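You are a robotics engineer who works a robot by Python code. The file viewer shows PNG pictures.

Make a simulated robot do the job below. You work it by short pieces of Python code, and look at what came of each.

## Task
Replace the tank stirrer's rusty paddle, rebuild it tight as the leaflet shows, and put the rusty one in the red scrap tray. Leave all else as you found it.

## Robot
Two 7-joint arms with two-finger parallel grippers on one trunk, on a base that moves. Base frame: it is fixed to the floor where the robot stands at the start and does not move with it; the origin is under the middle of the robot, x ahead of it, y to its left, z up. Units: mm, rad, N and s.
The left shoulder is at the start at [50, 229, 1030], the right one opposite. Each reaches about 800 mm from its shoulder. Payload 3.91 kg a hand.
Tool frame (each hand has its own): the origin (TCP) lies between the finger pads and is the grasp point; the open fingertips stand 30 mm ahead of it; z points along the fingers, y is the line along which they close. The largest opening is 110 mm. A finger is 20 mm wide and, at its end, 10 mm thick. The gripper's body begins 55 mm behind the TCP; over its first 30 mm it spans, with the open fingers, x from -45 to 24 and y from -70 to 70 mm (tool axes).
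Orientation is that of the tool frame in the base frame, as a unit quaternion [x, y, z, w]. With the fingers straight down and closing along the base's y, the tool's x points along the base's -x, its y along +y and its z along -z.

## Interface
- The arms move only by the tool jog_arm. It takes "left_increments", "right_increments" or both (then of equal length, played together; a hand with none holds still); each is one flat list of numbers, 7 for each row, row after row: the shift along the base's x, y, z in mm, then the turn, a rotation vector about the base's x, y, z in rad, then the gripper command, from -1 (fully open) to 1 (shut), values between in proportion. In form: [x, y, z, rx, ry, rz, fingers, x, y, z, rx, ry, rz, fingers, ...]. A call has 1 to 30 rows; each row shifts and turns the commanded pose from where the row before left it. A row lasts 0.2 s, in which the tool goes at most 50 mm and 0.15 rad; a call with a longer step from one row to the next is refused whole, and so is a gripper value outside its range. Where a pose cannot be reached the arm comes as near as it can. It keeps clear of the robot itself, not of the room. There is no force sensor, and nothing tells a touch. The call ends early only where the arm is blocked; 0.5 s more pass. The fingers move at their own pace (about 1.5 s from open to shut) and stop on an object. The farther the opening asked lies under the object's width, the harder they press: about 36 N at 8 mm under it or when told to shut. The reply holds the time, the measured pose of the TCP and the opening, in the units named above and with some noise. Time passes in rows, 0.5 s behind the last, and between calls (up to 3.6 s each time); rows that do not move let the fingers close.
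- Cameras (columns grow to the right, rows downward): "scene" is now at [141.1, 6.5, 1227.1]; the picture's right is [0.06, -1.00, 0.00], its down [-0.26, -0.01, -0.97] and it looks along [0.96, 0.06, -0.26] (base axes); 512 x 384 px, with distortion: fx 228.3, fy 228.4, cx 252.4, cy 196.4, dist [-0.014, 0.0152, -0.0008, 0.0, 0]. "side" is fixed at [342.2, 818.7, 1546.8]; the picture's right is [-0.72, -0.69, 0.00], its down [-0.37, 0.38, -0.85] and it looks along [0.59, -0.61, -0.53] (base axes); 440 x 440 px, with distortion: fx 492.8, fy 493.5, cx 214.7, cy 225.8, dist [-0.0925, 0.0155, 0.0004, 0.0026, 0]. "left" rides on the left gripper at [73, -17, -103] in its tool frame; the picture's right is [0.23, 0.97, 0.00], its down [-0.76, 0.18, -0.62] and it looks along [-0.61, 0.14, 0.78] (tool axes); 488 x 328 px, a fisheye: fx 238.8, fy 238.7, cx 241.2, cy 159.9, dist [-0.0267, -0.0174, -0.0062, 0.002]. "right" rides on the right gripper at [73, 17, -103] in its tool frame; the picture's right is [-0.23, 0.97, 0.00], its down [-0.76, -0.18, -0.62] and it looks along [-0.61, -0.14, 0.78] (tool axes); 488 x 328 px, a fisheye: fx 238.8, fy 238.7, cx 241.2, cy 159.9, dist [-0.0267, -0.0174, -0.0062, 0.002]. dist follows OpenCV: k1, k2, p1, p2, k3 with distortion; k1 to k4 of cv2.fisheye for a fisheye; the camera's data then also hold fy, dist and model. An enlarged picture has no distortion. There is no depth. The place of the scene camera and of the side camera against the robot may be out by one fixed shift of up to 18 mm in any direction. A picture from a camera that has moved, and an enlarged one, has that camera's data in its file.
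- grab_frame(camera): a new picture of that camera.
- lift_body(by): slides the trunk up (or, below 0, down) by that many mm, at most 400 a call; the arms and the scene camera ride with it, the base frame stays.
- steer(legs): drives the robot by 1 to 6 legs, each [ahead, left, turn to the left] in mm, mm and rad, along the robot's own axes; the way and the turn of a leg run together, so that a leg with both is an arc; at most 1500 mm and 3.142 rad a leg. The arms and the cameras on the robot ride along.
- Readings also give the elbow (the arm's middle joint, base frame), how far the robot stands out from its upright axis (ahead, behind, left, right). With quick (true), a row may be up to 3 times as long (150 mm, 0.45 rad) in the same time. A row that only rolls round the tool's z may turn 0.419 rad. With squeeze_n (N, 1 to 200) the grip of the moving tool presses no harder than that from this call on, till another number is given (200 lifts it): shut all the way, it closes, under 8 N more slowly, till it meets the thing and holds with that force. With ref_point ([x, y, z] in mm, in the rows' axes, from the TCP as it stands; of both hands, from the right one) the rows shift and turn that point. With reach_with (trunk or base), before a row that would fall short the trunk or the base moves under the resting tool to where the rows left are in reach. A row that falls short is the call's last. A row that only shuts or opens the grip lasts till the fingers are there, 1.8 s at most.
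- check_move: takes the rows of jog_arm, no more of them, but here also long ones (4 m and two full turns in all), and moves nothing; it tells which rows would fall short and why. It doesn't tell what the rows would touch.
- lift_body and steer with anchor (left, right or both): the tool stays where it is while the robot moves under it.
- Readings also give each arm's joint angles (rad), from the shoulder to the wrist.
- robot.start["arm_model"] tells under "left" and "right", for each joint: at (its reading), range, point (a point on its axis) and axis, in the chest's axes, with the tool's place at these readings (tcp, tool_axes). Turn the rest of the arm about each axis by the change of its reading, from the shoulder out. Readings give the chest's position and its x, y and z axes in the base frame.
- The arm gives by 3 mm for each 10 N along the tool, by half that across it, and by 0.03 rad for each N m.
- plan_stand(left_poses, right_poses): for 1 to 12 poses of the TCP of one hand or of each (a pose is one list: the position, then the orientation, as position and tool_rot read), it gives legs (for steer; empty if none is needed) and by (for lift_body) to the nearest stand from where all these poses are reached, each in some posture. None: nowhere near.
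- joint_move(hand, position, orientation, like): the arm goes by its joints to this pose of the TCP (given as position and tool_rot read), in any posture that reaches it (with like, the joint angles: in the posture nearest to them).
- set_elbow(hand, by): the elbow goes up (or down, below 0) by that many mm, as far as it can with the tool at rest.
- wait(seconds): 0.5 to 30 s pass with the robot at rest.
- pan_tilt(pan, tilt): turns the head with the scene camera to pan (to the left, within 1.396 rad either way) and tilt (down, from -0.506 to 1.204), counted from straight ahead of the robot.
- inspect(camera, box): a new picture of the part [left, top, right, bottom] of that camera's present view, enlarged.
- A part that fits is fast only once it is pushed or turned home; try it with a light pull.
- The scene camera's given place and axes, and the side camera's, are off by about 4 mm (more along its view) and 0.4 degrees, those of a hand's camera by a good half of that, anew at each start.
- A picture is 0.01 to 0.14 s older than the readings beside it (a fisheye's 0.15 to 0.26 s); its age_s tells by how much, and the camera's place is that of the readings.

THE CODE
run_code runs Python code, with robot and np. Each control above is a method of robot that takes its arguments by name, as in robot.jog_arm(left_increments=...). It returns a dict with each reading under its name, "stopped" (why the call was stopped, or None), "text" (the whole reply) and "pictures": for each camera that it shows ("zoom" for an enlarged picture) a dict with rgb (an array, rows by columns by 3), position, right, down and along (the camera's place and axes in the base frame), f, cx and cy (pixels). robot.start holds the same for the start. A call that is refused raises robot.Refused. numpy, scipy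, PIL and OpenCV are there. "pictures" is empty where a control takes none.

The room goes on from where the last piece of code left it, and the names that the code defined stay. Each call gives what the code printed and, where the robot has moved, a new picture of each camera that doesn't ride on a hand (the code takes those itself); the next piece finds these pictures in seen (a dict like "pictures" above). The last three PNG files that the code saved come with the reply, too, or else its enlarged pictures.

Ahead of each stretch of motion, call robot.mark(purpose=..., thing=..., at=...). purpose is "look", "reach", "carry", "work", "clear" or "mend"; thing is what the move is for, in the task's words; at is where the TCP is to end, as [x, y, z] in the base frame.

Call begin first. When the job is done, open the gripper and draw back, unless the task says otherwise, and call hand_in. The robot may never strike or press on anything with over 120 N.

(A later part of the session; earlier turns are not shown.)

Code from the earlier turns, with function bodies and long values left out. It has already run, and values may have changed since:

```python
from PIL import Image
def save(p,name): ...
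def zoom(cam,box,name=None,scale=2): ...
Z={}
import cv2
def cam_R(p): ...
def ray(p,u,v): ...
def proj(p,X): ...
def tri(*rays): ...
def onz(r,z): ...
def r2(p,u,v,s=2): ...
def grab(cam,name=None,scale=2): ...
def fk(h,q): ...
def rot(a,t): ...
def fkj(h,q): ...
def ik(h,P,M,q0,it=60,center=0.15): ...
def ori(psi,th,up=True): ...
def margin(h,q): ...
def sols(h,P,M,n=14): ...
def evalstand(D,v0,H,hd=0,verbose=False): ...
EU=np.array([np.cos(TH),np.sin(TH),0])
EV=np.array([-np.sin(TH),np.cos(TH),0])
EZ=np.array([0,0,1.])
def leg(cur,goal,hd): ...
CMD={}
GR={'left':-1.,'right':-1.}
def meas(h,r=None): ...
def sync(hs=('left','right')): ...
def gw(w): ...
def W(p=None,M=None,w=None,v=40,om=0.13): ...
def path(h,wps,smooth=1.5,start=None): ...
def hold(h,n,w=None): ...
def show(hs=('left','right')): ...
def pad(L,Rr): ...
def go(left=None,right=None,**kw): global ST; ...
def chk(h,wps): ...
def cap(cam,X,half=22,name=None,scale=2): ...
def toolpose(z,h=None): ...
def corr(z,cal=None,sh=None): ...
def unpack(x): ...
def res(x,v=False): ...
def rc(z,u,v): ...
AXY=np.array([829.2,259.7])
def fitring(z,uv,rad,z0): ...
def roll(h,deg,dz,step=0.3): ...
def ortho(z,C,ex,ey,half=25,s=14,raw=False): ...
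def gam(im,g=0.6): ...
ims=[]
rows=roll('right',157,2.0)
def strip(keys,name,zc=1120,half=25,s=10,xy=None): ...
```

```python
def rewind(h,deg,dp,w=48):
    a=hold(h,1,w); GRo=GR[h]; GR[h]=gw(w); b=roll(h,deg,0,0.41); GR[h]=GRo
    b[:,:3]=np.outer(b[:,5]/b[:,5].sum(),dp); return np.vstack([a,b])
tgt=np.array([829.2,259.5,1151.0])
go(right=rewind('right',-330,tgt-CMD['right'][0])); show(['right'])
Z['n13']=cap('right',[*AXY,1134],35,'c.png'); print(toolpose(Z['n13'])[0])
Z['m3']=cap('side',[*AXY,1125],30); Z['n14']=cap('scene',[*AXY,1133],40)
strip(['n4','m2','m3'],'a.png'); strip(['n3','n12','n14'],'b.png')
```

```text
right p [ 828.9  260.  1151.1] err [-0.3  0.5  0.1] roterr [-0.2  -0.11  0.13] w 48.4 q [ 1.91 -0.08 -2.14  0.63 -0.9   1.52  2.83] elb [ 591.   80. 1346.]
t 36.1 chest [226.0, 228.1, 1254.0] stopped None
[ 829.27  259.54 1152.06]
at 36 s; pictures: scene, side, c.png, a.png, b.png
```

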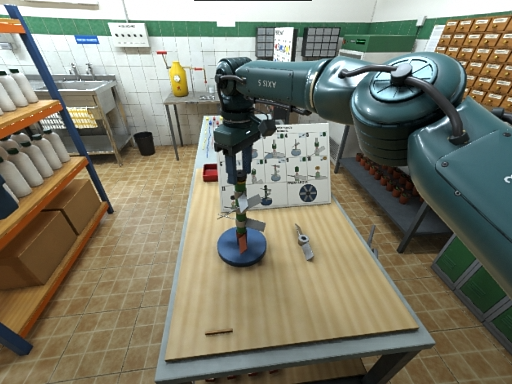

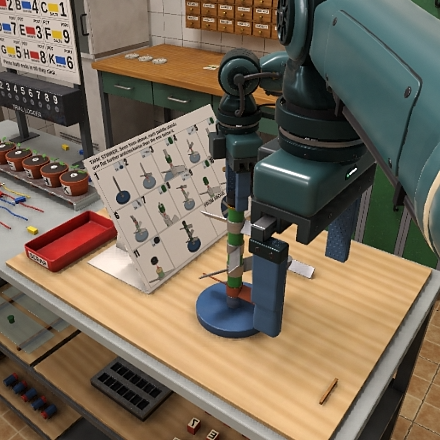

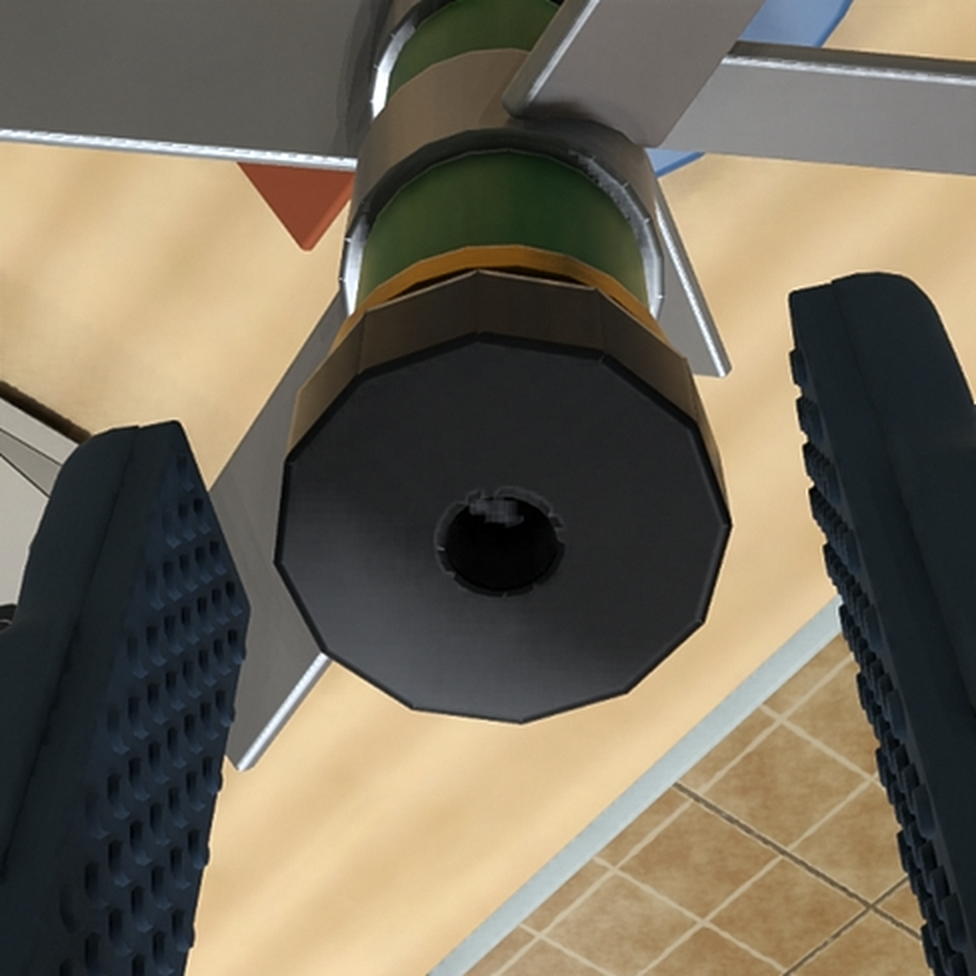

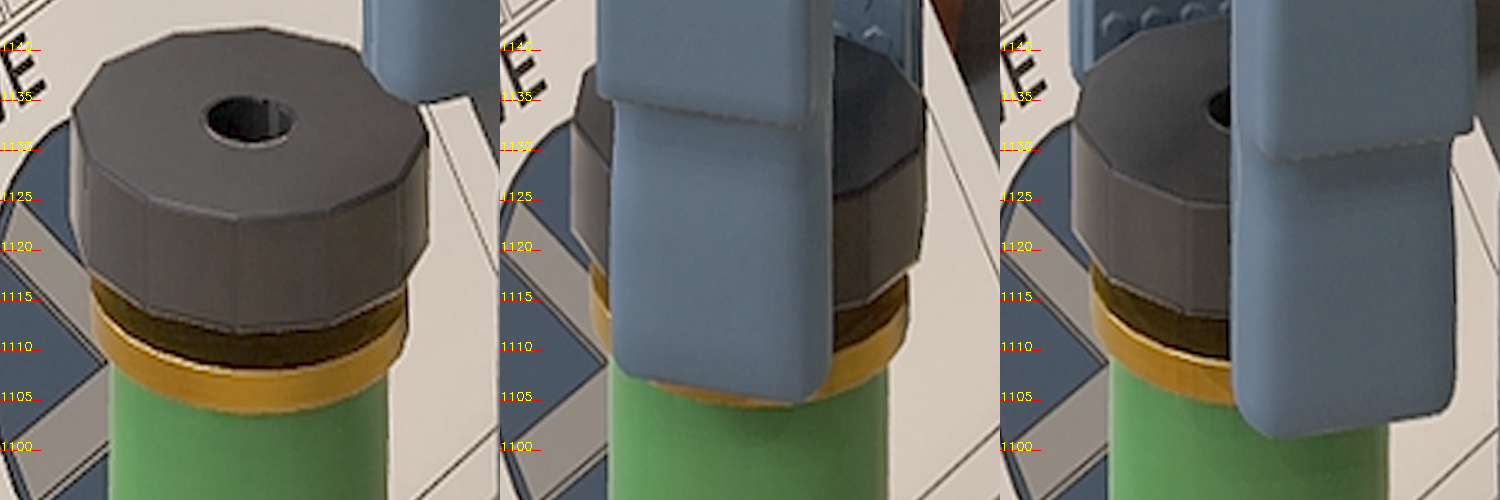

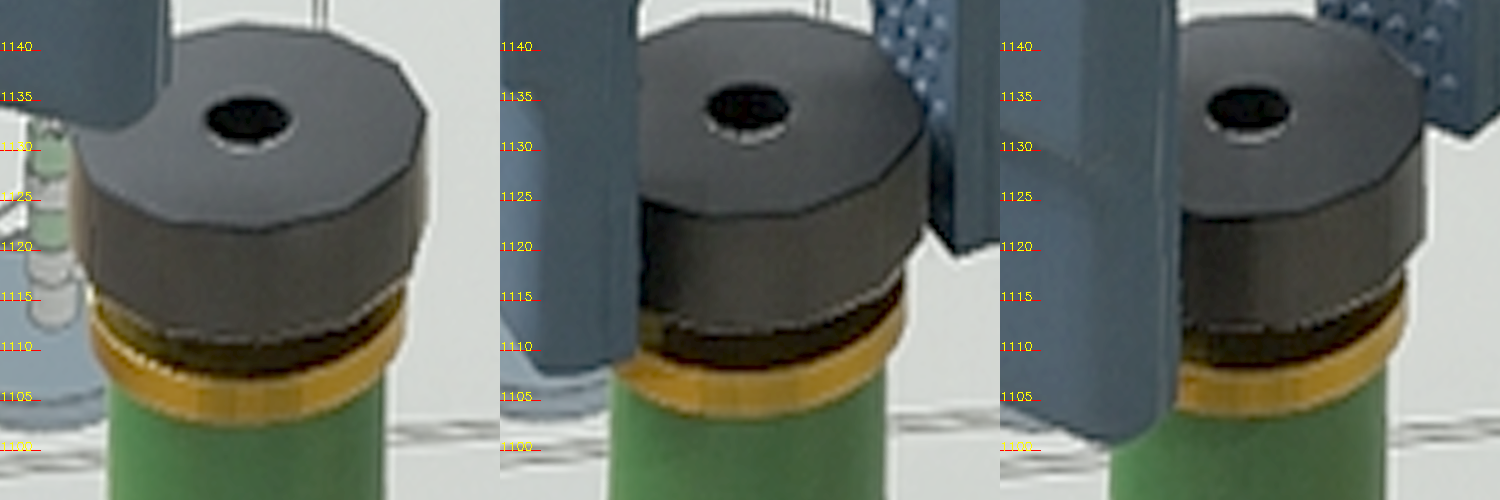

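```python
def stroke(deg,dz,h='right'):
    a=hold(h,1,0); GR[h]=1.; return np.vstack([a,roll(h,deg,dz,0.36)])
go(right=stroke(330,3.0)); show(['right'])
Z['n15']=cap('right',[*AXY,1135],35,'c.png'); print(toolpose(Z['n15'])[0])
Z['m4']=cap('side',[*AXY,1125],30); Z['n16']=cap('scene',[*AXY,1133],40)
strip(['n4','m3','m4'],'a.png'); strip(['n3','n14','n16'],'b.png')
```

```text
right p [ 829.2  260.  1151.3] err [ 0.   0.5 -2.7] roterr [-0.17  0.2   0.04] w 34.5 q [ 1.78 -0.04 -1.73  0.62 -1.32  1.65 -2.87] elb [ 598.   72. 1314.]
t 40.5 chest [225.4, 228.8, 1254.6] stopped None
[ 829.26  257.92 1152.7 ]
at 41 s; pictures: scene, side, c.png, a.png, b.png
```

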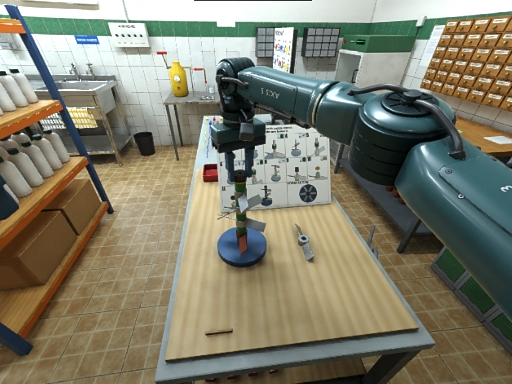

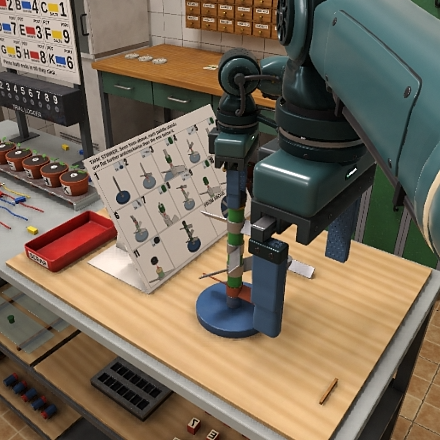

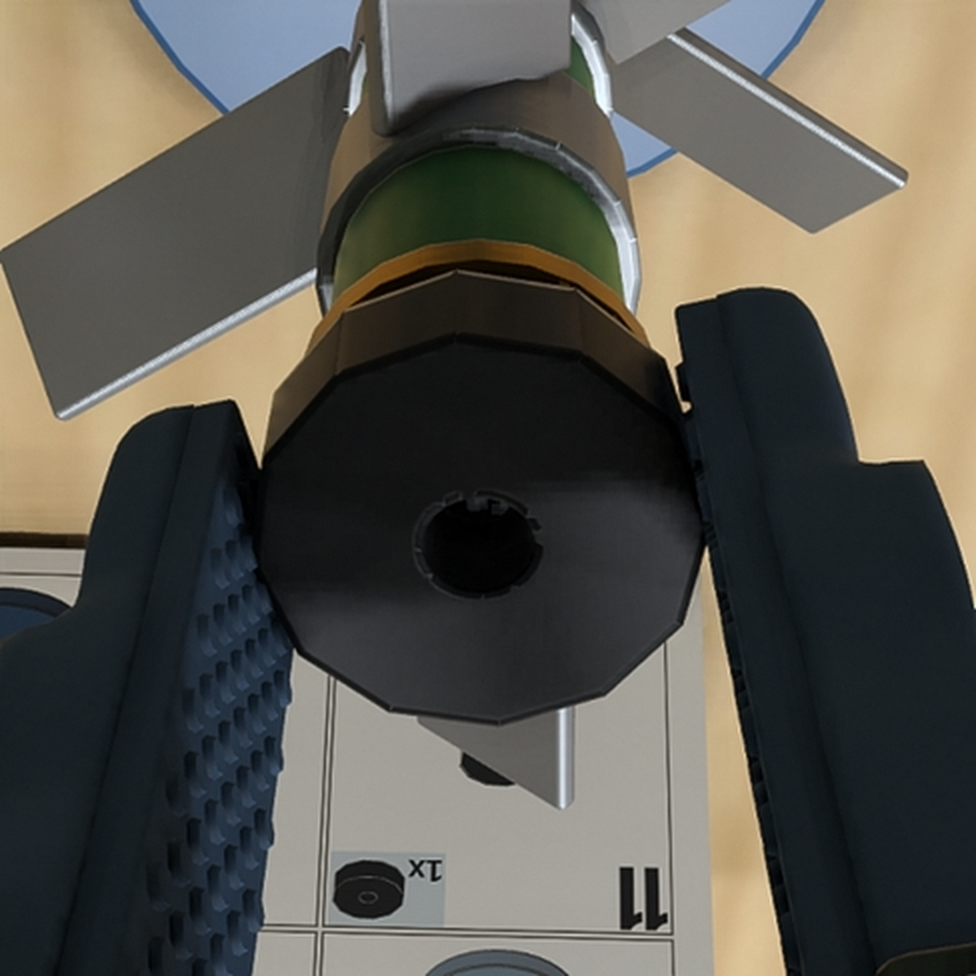

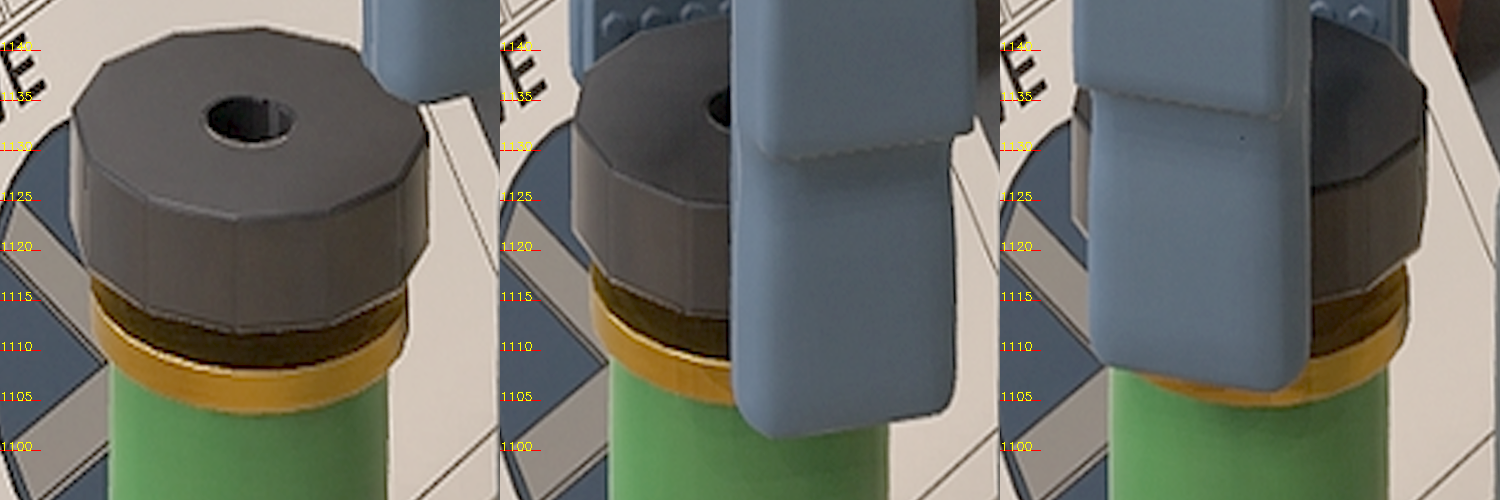

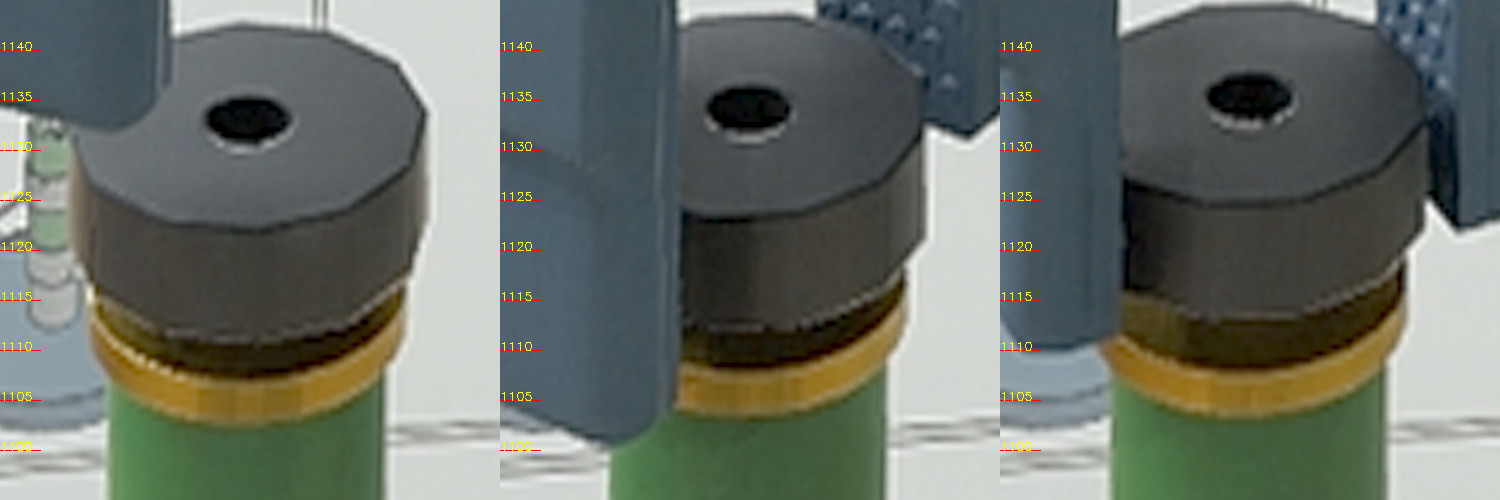

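```python
def cycle(z0,dz,deg=330):
    tgt=np.array([829.2,259.5,z0]); a=rewind('right',-deg,tgt-CMD['right'][0]); b=stroke(deg,dz)
    go(right=a); go(right=b); show(['right'])
    s=cap('side',[*AXY,1125],30); c=cap('scene',[*AXY,1133],40); h=cap('right',[*AXY,1136],35,'c.png'); print(toolpose(h)[0])
    return s,c,h
Z['m5'],Z['n18'],Z['n17']=cycle(1151.5,4.0)
strip(['n4','m4','m5'],'a.png'); strip(['n3','n16','n18'],'b.png')
```

```text
right p [ 828.   259.7 1152.7] err [-1.2  0.2 -2.8] roterr [-0.19  0.31  0.41] w 34.3 q [ 1.78 -0.04 -1.74  0.62 -1.3   1.65 -2.88] elb [ 599.   70. 1314.]
t 49.1 chest [225.7, 228.1, 1253.6] stopped None
[ 827.9   259.   1152.37]
at 49 s; pictures: scene, side, c.png, a.png, b.png
```

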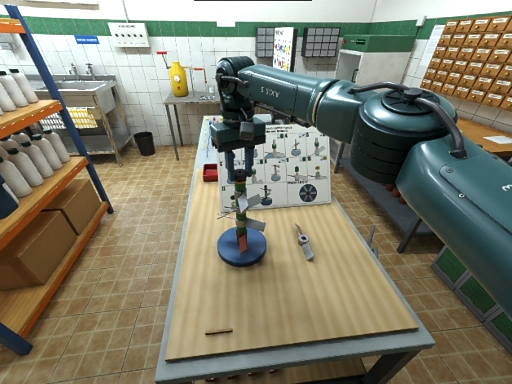

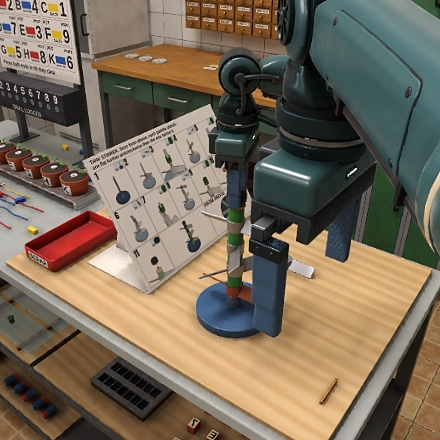

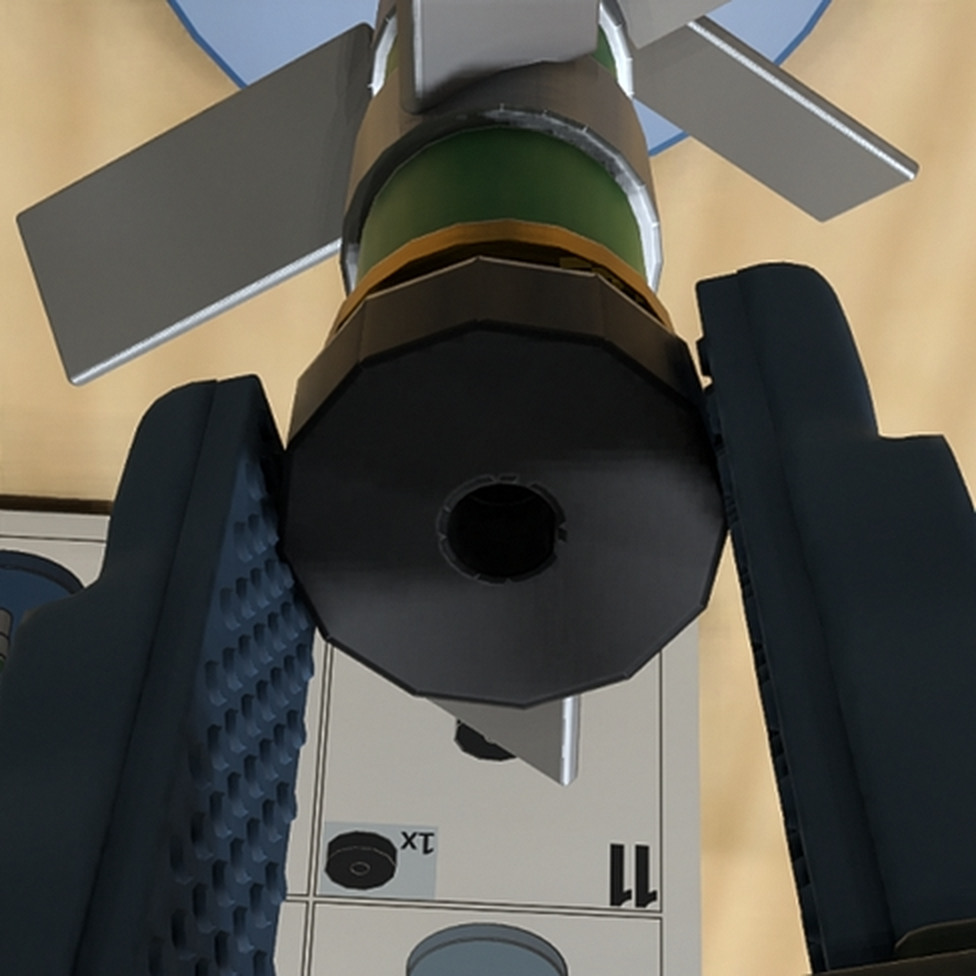

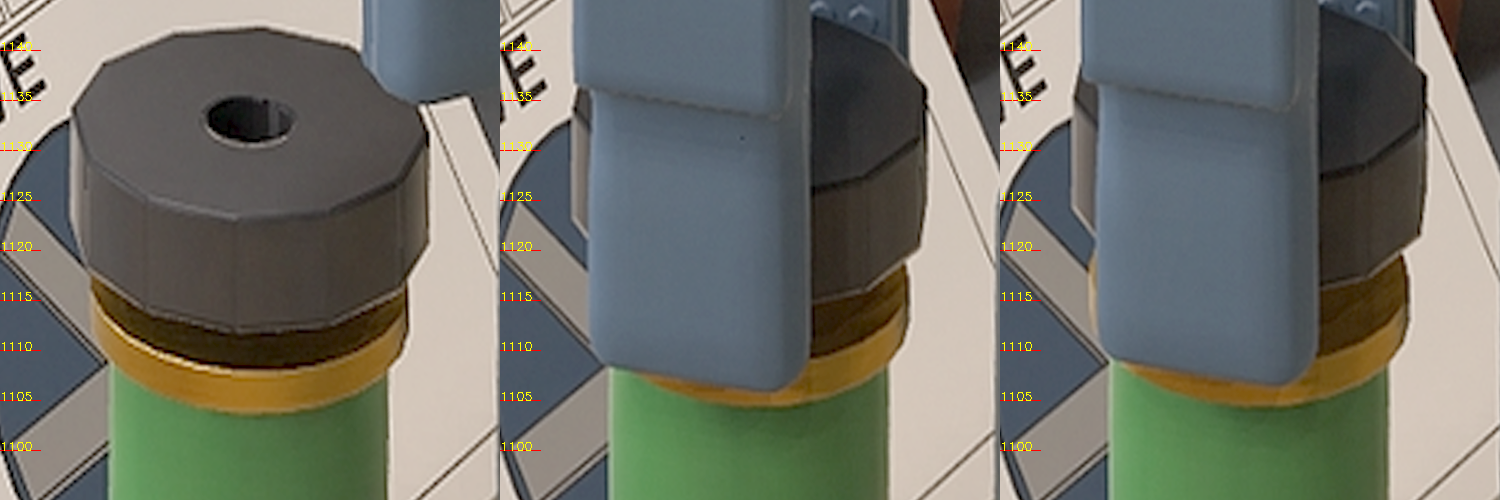

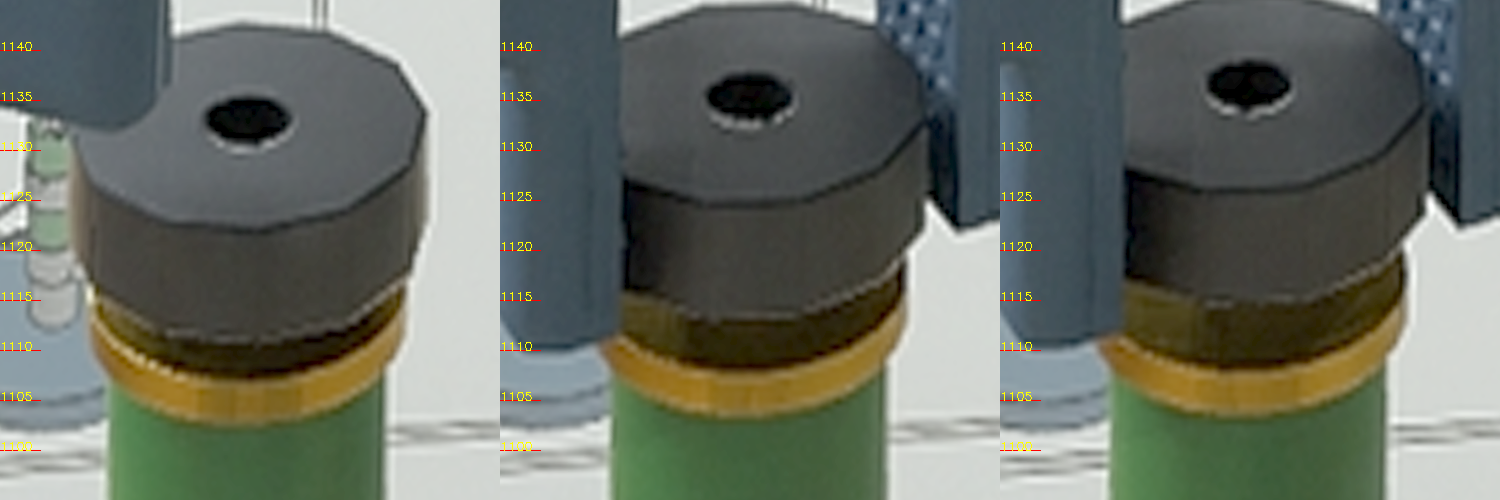

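```python
def nutz(z,guess):
    im=ortho(z,[*AXY,guess],cam_R(z)[:,0],EZ,8,10).astype(float).mean(2); im=cv2.GaussianBlur(im,(0,0),2)
    m=im<(im.min()+0.35*(np.median(im)-im.min())); n,lab,st,ce=cv2.connectedComponentsWithStats(m.astype('uint8'))
    i=1+np.argmin([np.hypot(c[0]-80,c[1]-80)+(1000 if s[4]<400 else 0) for c,s in zip(ce[1:],st[1:])])
    return guess+(80-ce[i][1])/10
hist=[nutz(Z[k],g) for k,g in [('n3',1133),('n12',1134),('n16',1135),('n18',1136)]]; print(hist)
NS=3; last=[]
for i in range(3):
    s,c,h=cycle(1149.5+hist[-1]-1133-0.5,4.0); NS+=1; last.append((s,c,h))
    hist.append(nutz(c,hist[-1]+2)); print('stroke',NS,'nut top',hist[-1])
    if abs(hist[-1]-hist[-2]-1.15)>0.6: break
strip([l[0] for l in last],'a.png',1125); strip([l[1] for l in last],'b.png',1125)
```

```text
[np.float64(1133.0816748423265), np.float64(1134.3037313432835), np.float64(1135.4078057553957), np.float64(1136.6403636363636)]
right p [ 828.2  260.  1151.7] err [-1.    0.5  -4.94] roterr [-0.03  0.11  0.04] w 32.3 q [ 1.77 -0.03 -1.71  0.63 -1.33  1.65 -2.86] elb [ 600.   70. 1314.]
t 57.6 chest [226.2, 229.0, 1256.4] stopped None
[ 829.24  258.98 1152.83]
stroke 4 nut top 1137.7371187986055
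right p [ 828.9  258.8 1154.2] err [-0.3  -0.7  -3.54] roterr [ 0.   -0.   -0.18] w 34.2 q [ 1.78 -0.03 -1.72  0.63 -1.32  1.65 -2.86] elb [ 600.   66. 1316.]
t 66.1 chest [225.1, 228.9, 1256.8] stopped None
[ 830.34  257.82 1155.38]
stroke 5 nut top 1141.490566417653
at 66 s; pictures: scene, side, c.png, a.png, b.png
```

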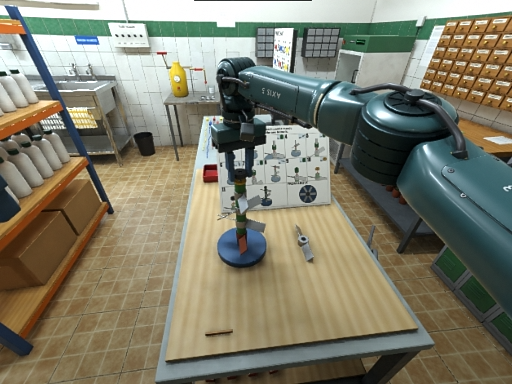

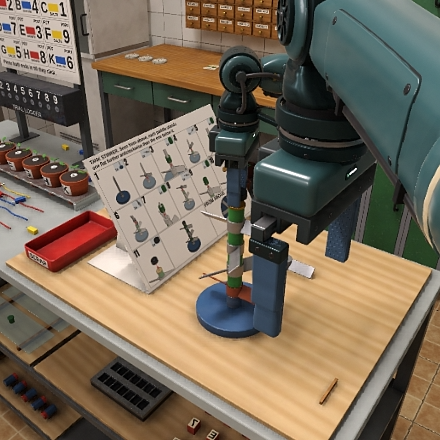

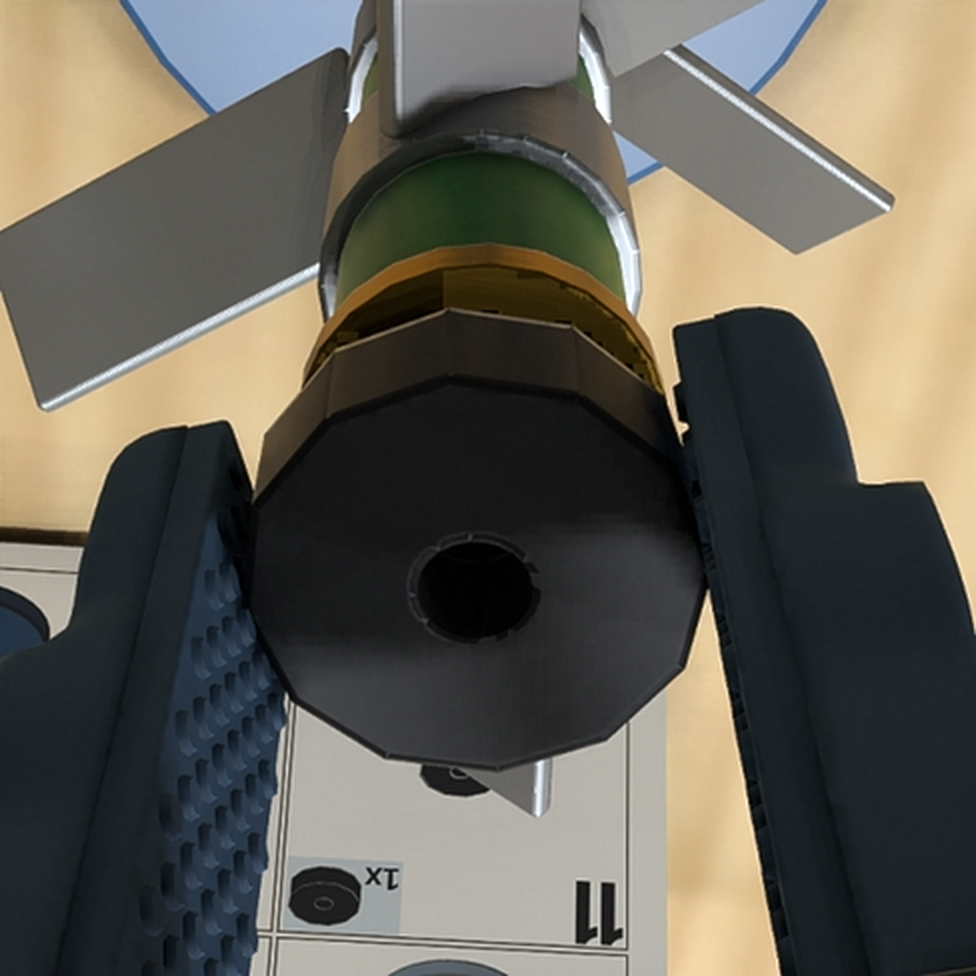

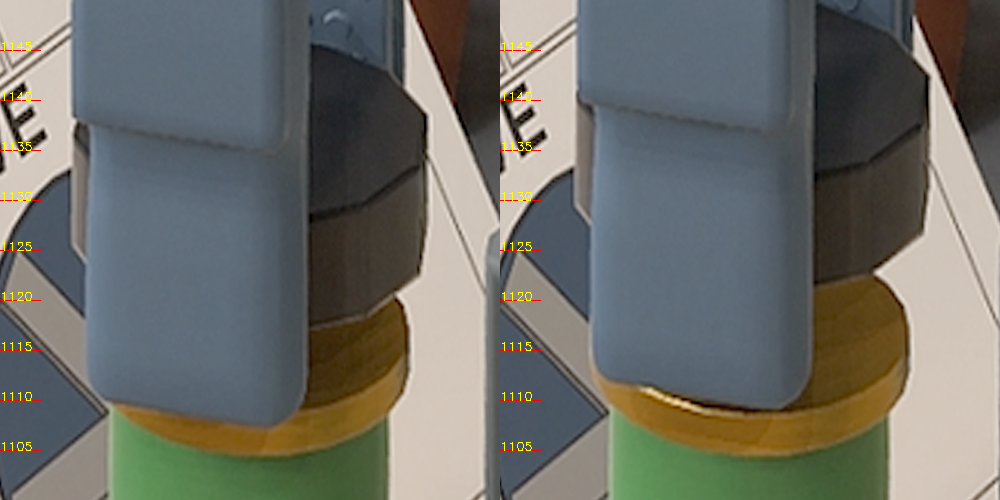

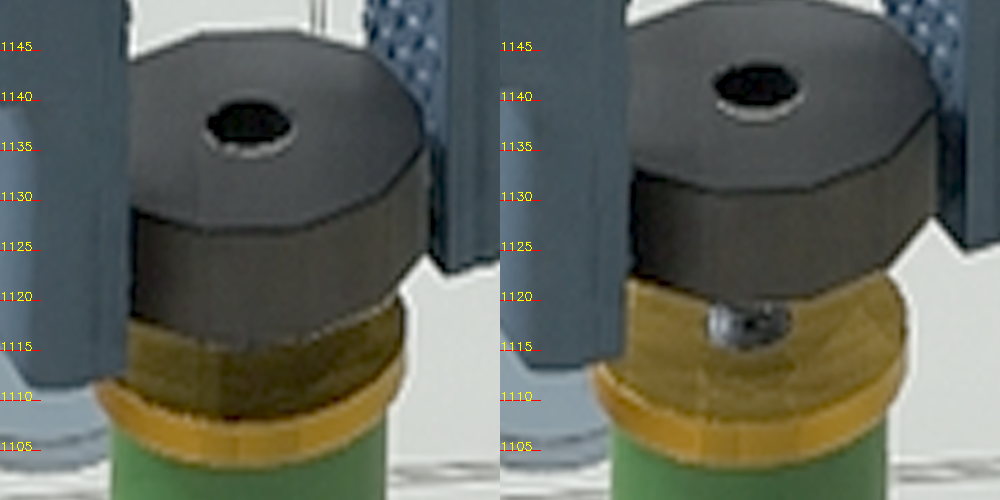

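```python
def TB(u,v,z): return np.array([*AXY,0])+u*EU+v*EV+z*EZ
ZT=868.5; PN=TB(-140,-165,0); PW=TB(-212,-190,0)
robot.mark(purpose='carry',thing='stirrer nut',at=list(PN+[0,0,899]))
p=CMD['right'][0]
wps=[W(p+[0,0,14],None,v=8),W(p+[-5,-5,32],None,v=20),W(TB(-85,-100,1150),ori(190,90),v=40),W(PN+[0,0,1010],ori(165,90),v=45),W(PN+[0,0,918],ori(160,90),v=35)]
chk('right',wps)
go(right=path('right',wps)); show(['right'])
Z['t1']=cap('right',PN+[0,0,900],45,'a.png'); print(toolpose(Z['t1'])[0])
Z['t2']=cap('scene',PN+[0,0,890],60,'b.png')
Z['m6']=cap('side',[*AXY,1120],30); Z['n19']=cap('scene',[*AXY,1120],30)
strip(['m6','n19'],'c.png',1115,25,16)
```

```text
every row is in reach
right p [709.4  77.3 914.9] err [-0.74 -1.71 -3.1 ] roterr [-0.23  0.04 -0.28] w 34.2 q [ 1.54  0.69 -2.03  1.65 -1.64  1.1  -1.69] elb [ 568. -148. 1240.]
t 69.2 chest [225.2, 228.5, 1258.0] stopped None
[709.66  77.17 916.72]
at 69 s; pictures: scene, side, a.png, b.png, c.png
```

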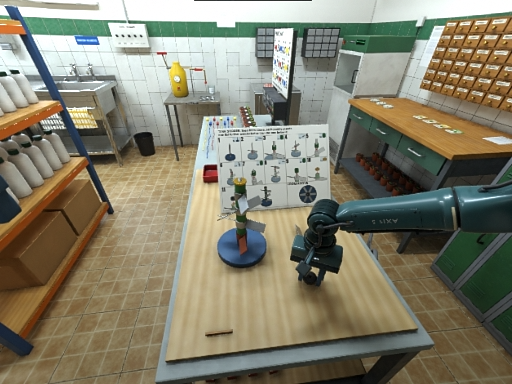

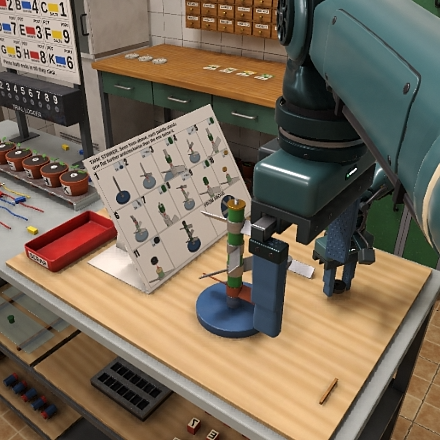

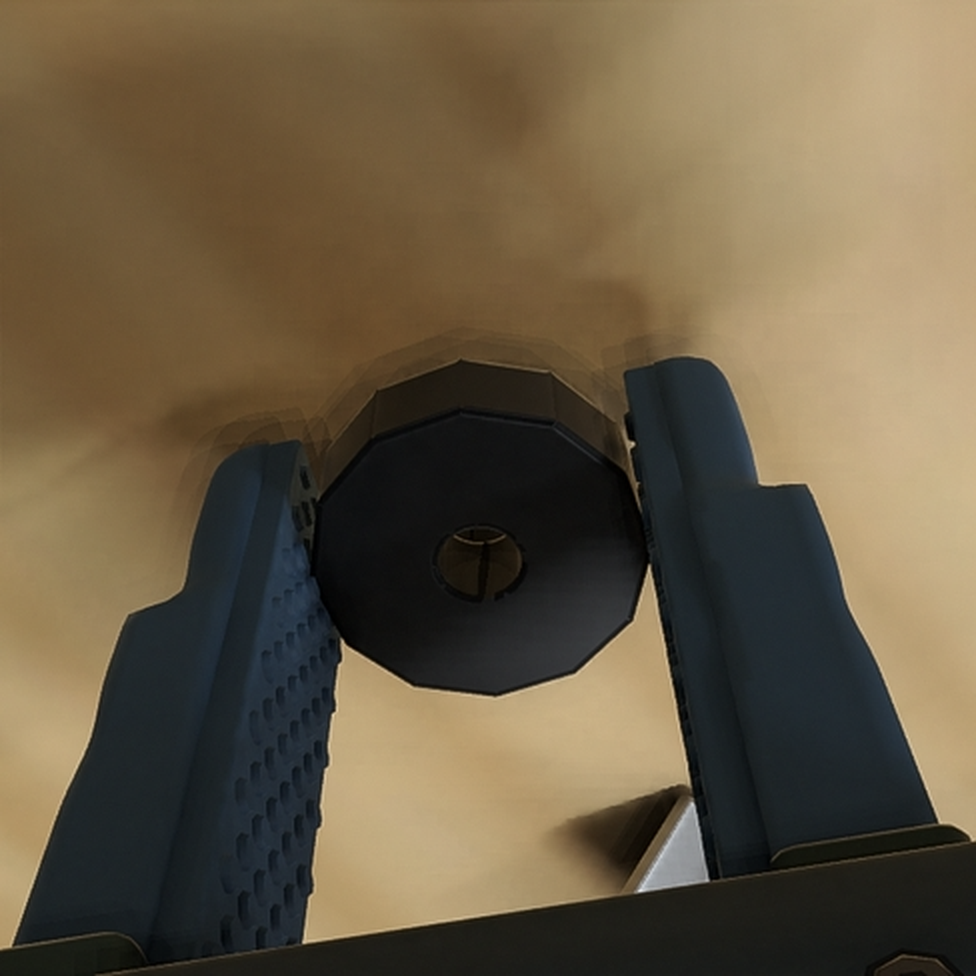

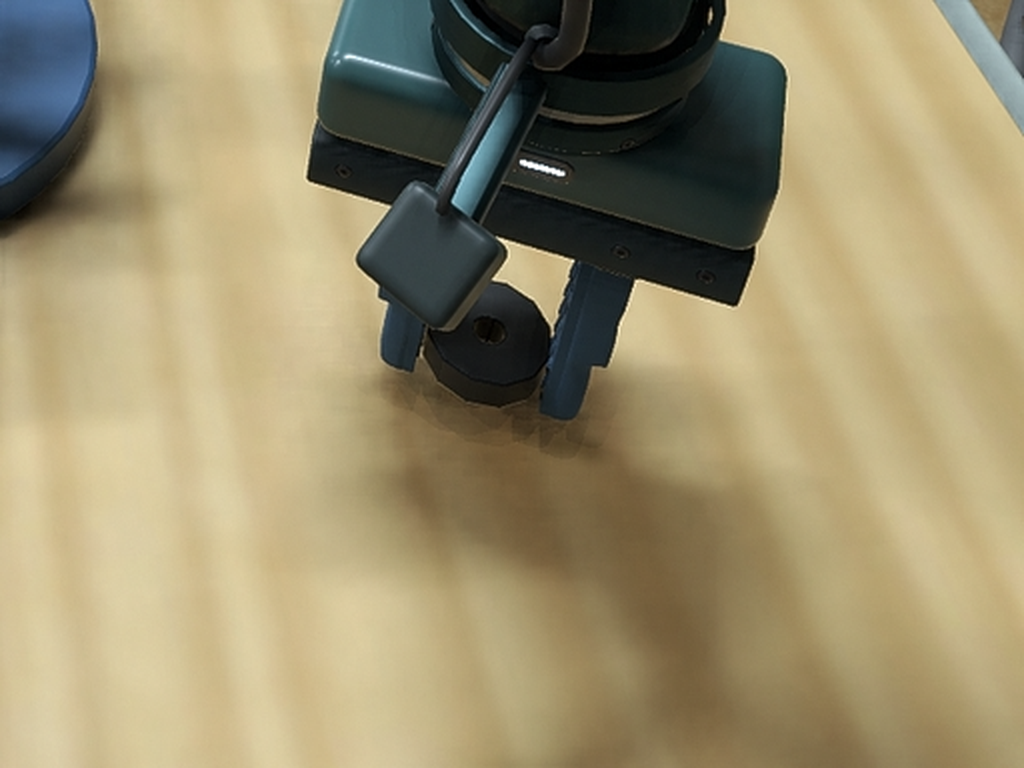

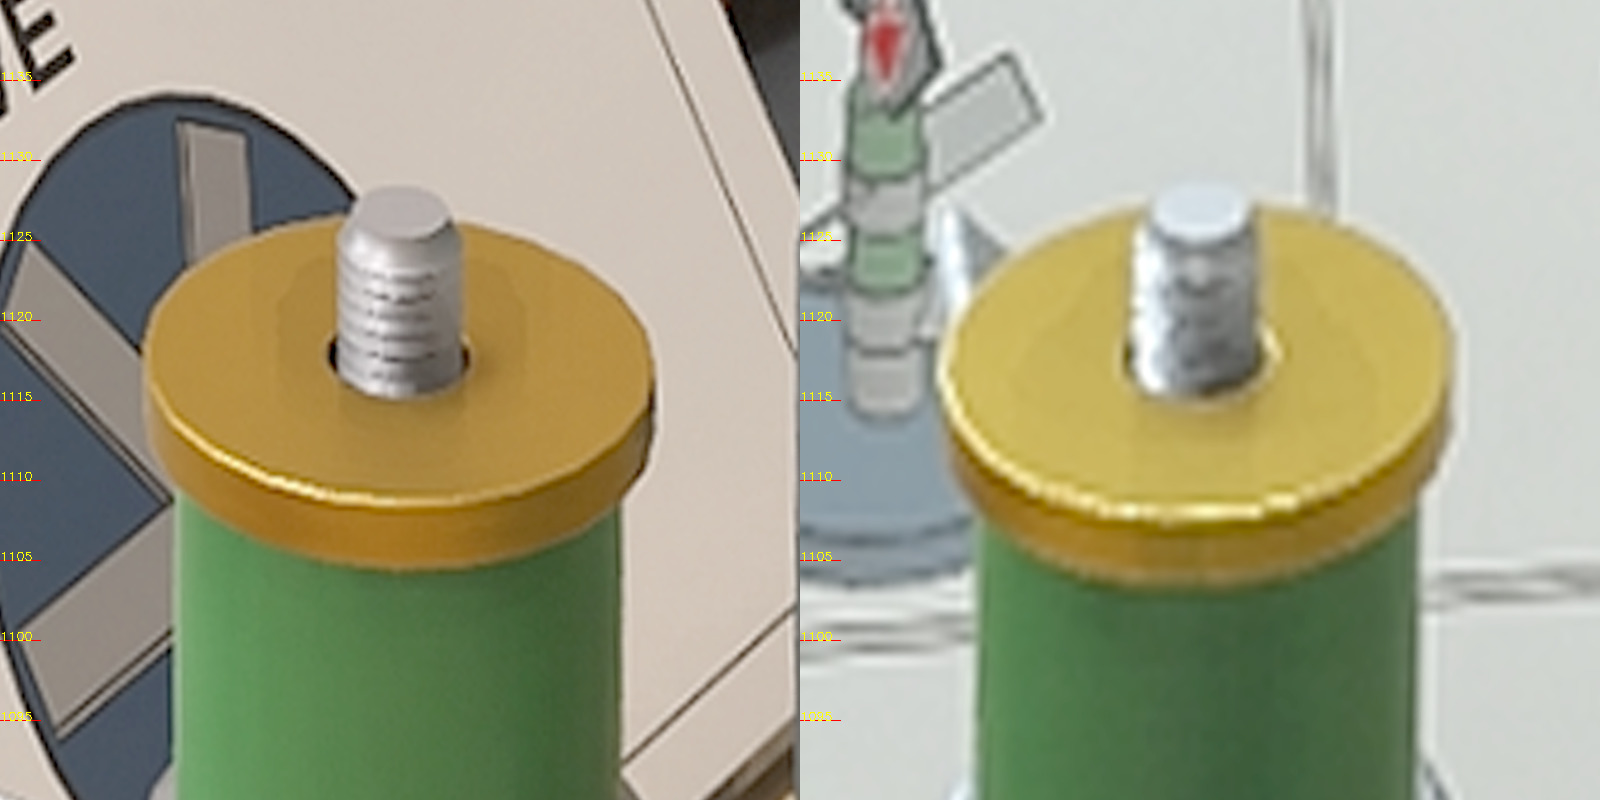

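```python
Z['t3']=cap('side',PN+[0,0,885],45,'a.png')
Z['t4']=cap('scene',[830,70,885],70,'b.png')
tp,tM=toolpose(Z['t1'])
for k in ['t2','t3']:
    for sx in (1,-1):
        for sy in (1,-1): print(k,sx,sy,proj(corr(Z[k]),tp+tM@[sx*9.7,sy*17.6,30])[0]*2)
print(tri(rc(Z['t1'],686,790),rc(Z['f3'],517,730),rc(Z['d5'],632,548)))
print('nut hole',tri(rc(Z['t1'],480,563),rc(Z['t2'],489,329)))
print(fitring(Z['t1'],[(463,407),(556,419),(627,474),(650,549),(632,620),(574,673),(496,694),(414,686),(347,645),(312,579),(318,503),(372,438)],17.9,903))
```

```text
t2 1 1 [421.19 362.15]
t2 1 -1 [543.94 399.89]
t2 -1 1 [433.06 308.31]
t2 -1 -1 [553.01 344.23]
t3 1 1 [426.94 424.48]
t3 1 -1 [590.48 365.45]
t3 -1 1 [357.98 359.58]
t3 -1 -1 [520.03 302.22]
(array([778.14,  69.51, 871.59]), [0.3, 0.4, 0.1])
nut hole (array([711.34,  76.86, 897.92]), [1.6, 1.6])
(array([710.34,  76.67, 901.48]), np.float64(0.26457978840274876))
at 69 s; pictures: a.png, b.png
```

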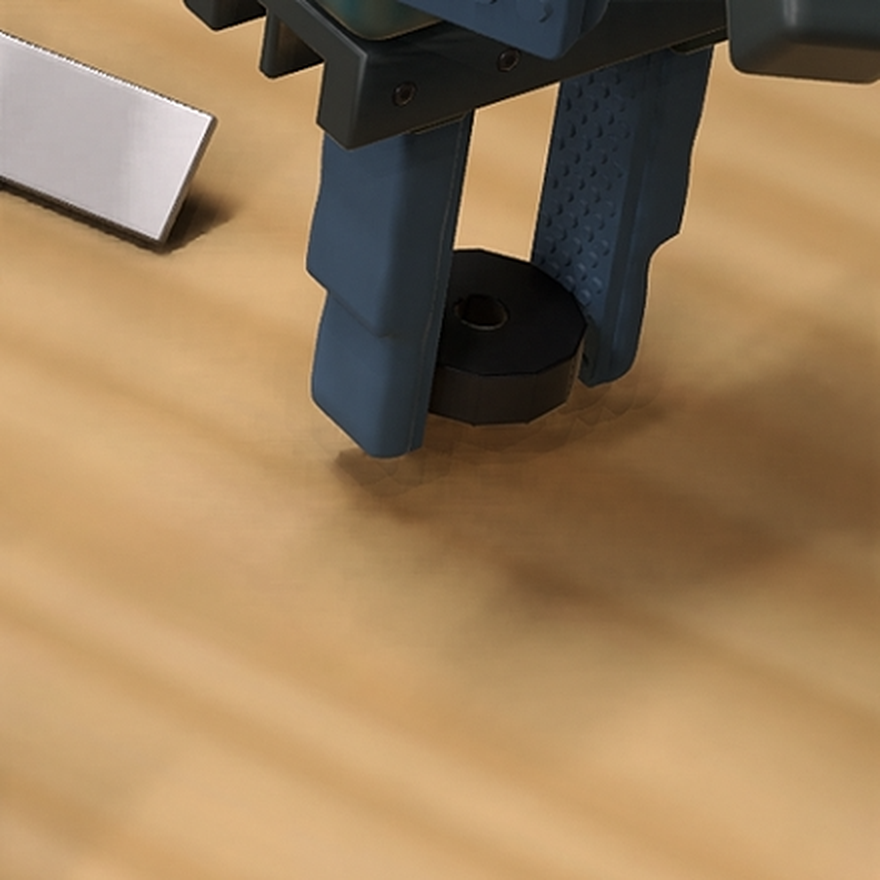

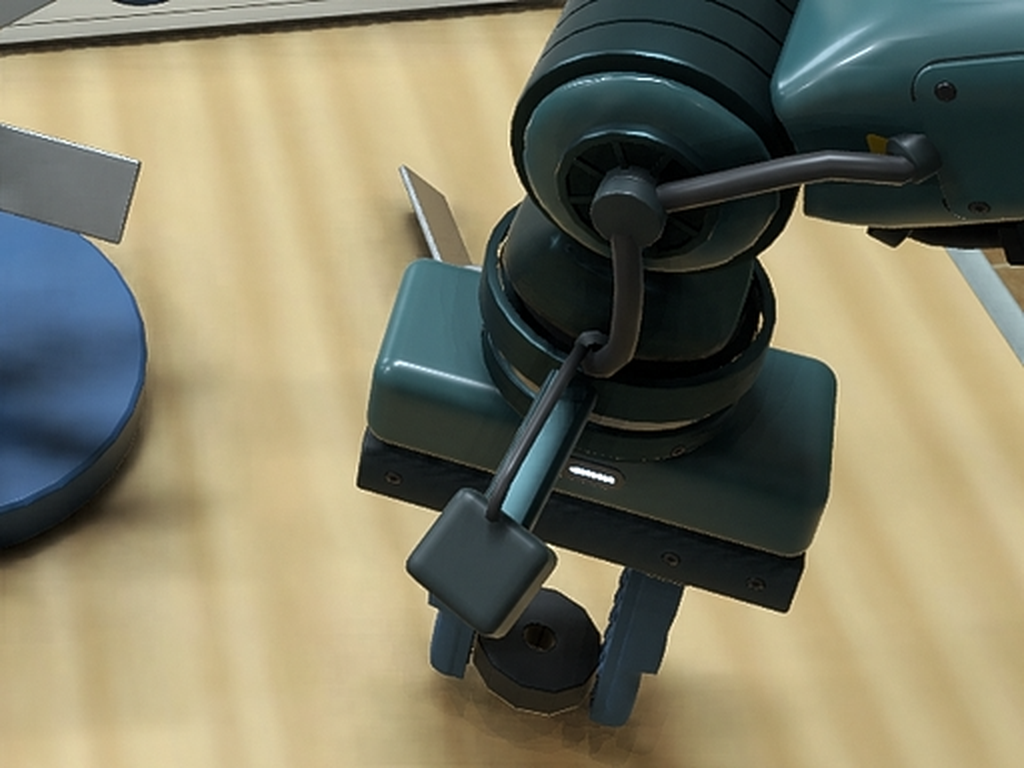

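```python
Z['t5']=cap('right',PN+[0,0,900],45,'a.png'); print(toolpose(Z['t5'])[0], Z['t5']['age_s'])
Z['t6']=cap('scene',PN+[0,0,890],30,'b.png'); print(Z['t6']['position'],Z['t2']['position'],Z['n3']['position'],Z['t6']['along'].tolist(),Z['n3']['along'].tolist())
print('side+scene',tri(rc(Z['t3'],481,311),rc(Z['t2'],489,329)),'side+hand',tri(rc(Z['t3'],481,311),rc(Z['t1'],480,563)))
print('spl',tri(rc(Z['t3'],162,245),rc(Z['t1'],686,790)))
print('spare far tip',proj(corr(Z['f3']),tri(rc(Z['t4'],402,167),rc(Z['f3'],404,414))[0])*2,tri(rc(Z['t4'],402,167),rc(Z['f3'],404,414)))
```

```text
[709.66  77.17 916.72] 0.21
[ 358.4  232.3 1416.1] [ 358.4  232.3 1416.1] [ 358.4  232.3 1411.6] [0.8135, 0.0063, -0.5815] [0.8135, 0.0064, -0.5815]
side+scene (array([709.17,  78.72, 899.5 ]), [0.1, 0.1]) side+hand (array([711.81,  75.2 , 896.98]), [1.0, 1.0])
spl (array([778.03,  69.71, 871.4 ]), [0.0, 0.0])
spare far tip [[403.08 413.43]] (array([909.52,  87.94, 896.26]), [0.2, 0.2])
at 69 s; pictures: a.png, b.png
```

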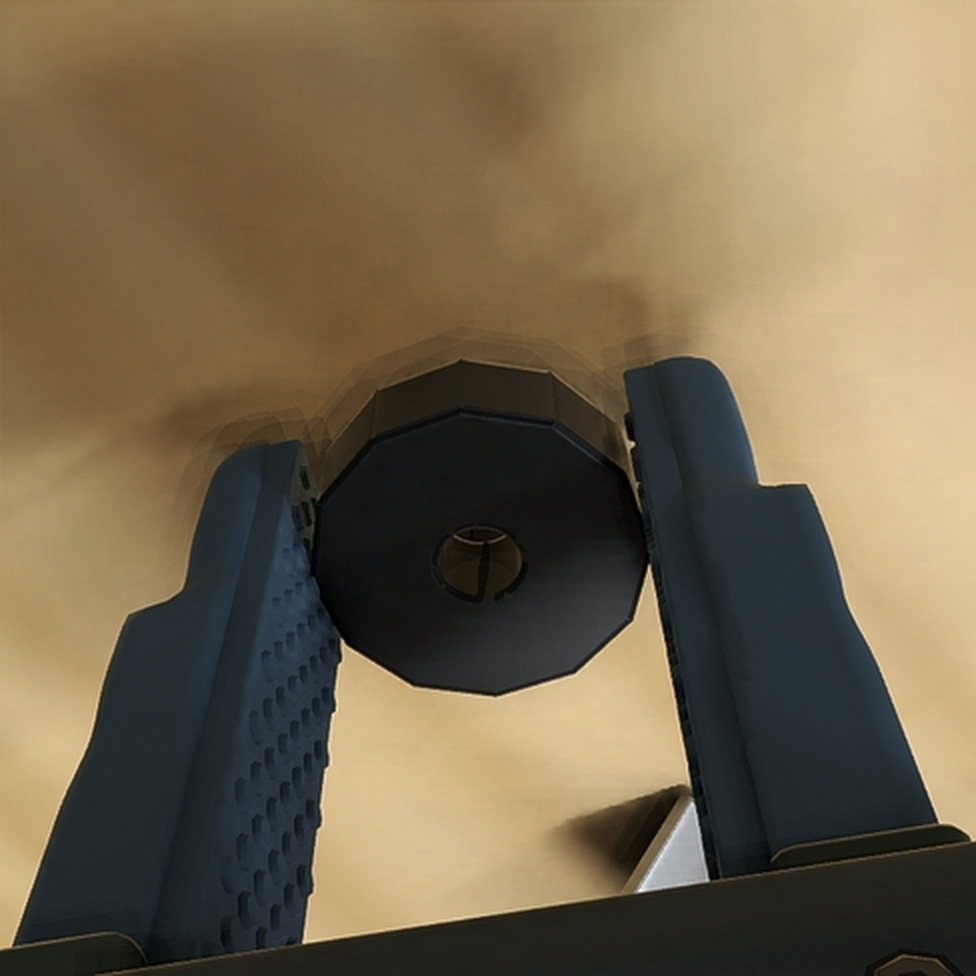

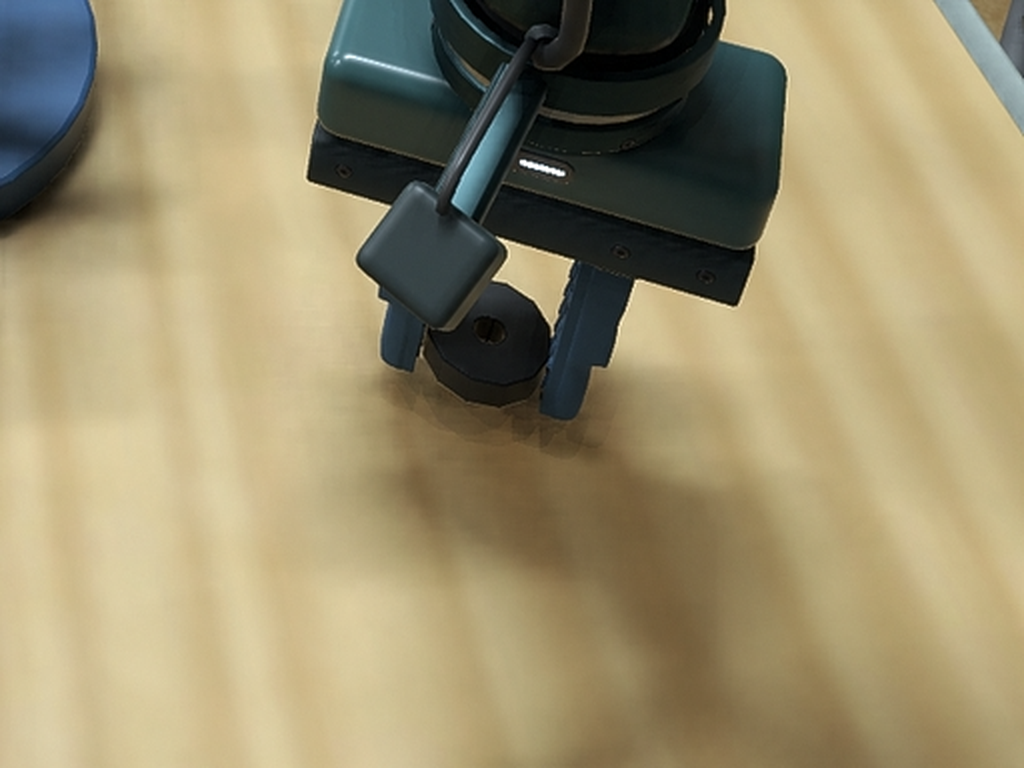

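```python
p=CMD['right'][0]
go(right=np.vstack([path('right',[W(p+[0,0,-14.5],v=6)]),hold('right',1)])); show(['right'])
Z['t7']=cap('side',PN+[0,0,880],30,'a.png'); Z['t8']=cap('scene',PN+[0,0,880],30); print(toolpose(cap('right',PN+[0,0,885]))[0])
NUTPOSE=CMD['right']
robot.mark(purpose='clear',thing='stirrer nut',at=list(PN+[0,0,950]))
go(right=hold('right',1,50))
Z['t9']=cap('side',PN+[0,0,880],30,'b.png'); Z['t10']=cap('scene',PN+[0,0,880],30,'c.png'); Z['t11']=cap('right',PN+[0,0,885],35)
```

```text
right p [710.3  78.1 902.3] err [ 0.16 -0.91 -1.2 ] roterr [-0.02 -0.11 -0.28] w 34.2 q [ 1.51  0.68 -2.03  1.62 -1.65  1.08 -1.7 ] elb [ 569. -146. 1236.]
t 70.3 chest [226.3, 227.8, 1258.0] stopped None
[710.02  77.37 902.54]
at 71 s; pictures: scene, side, a.png, b.png, c.png
```

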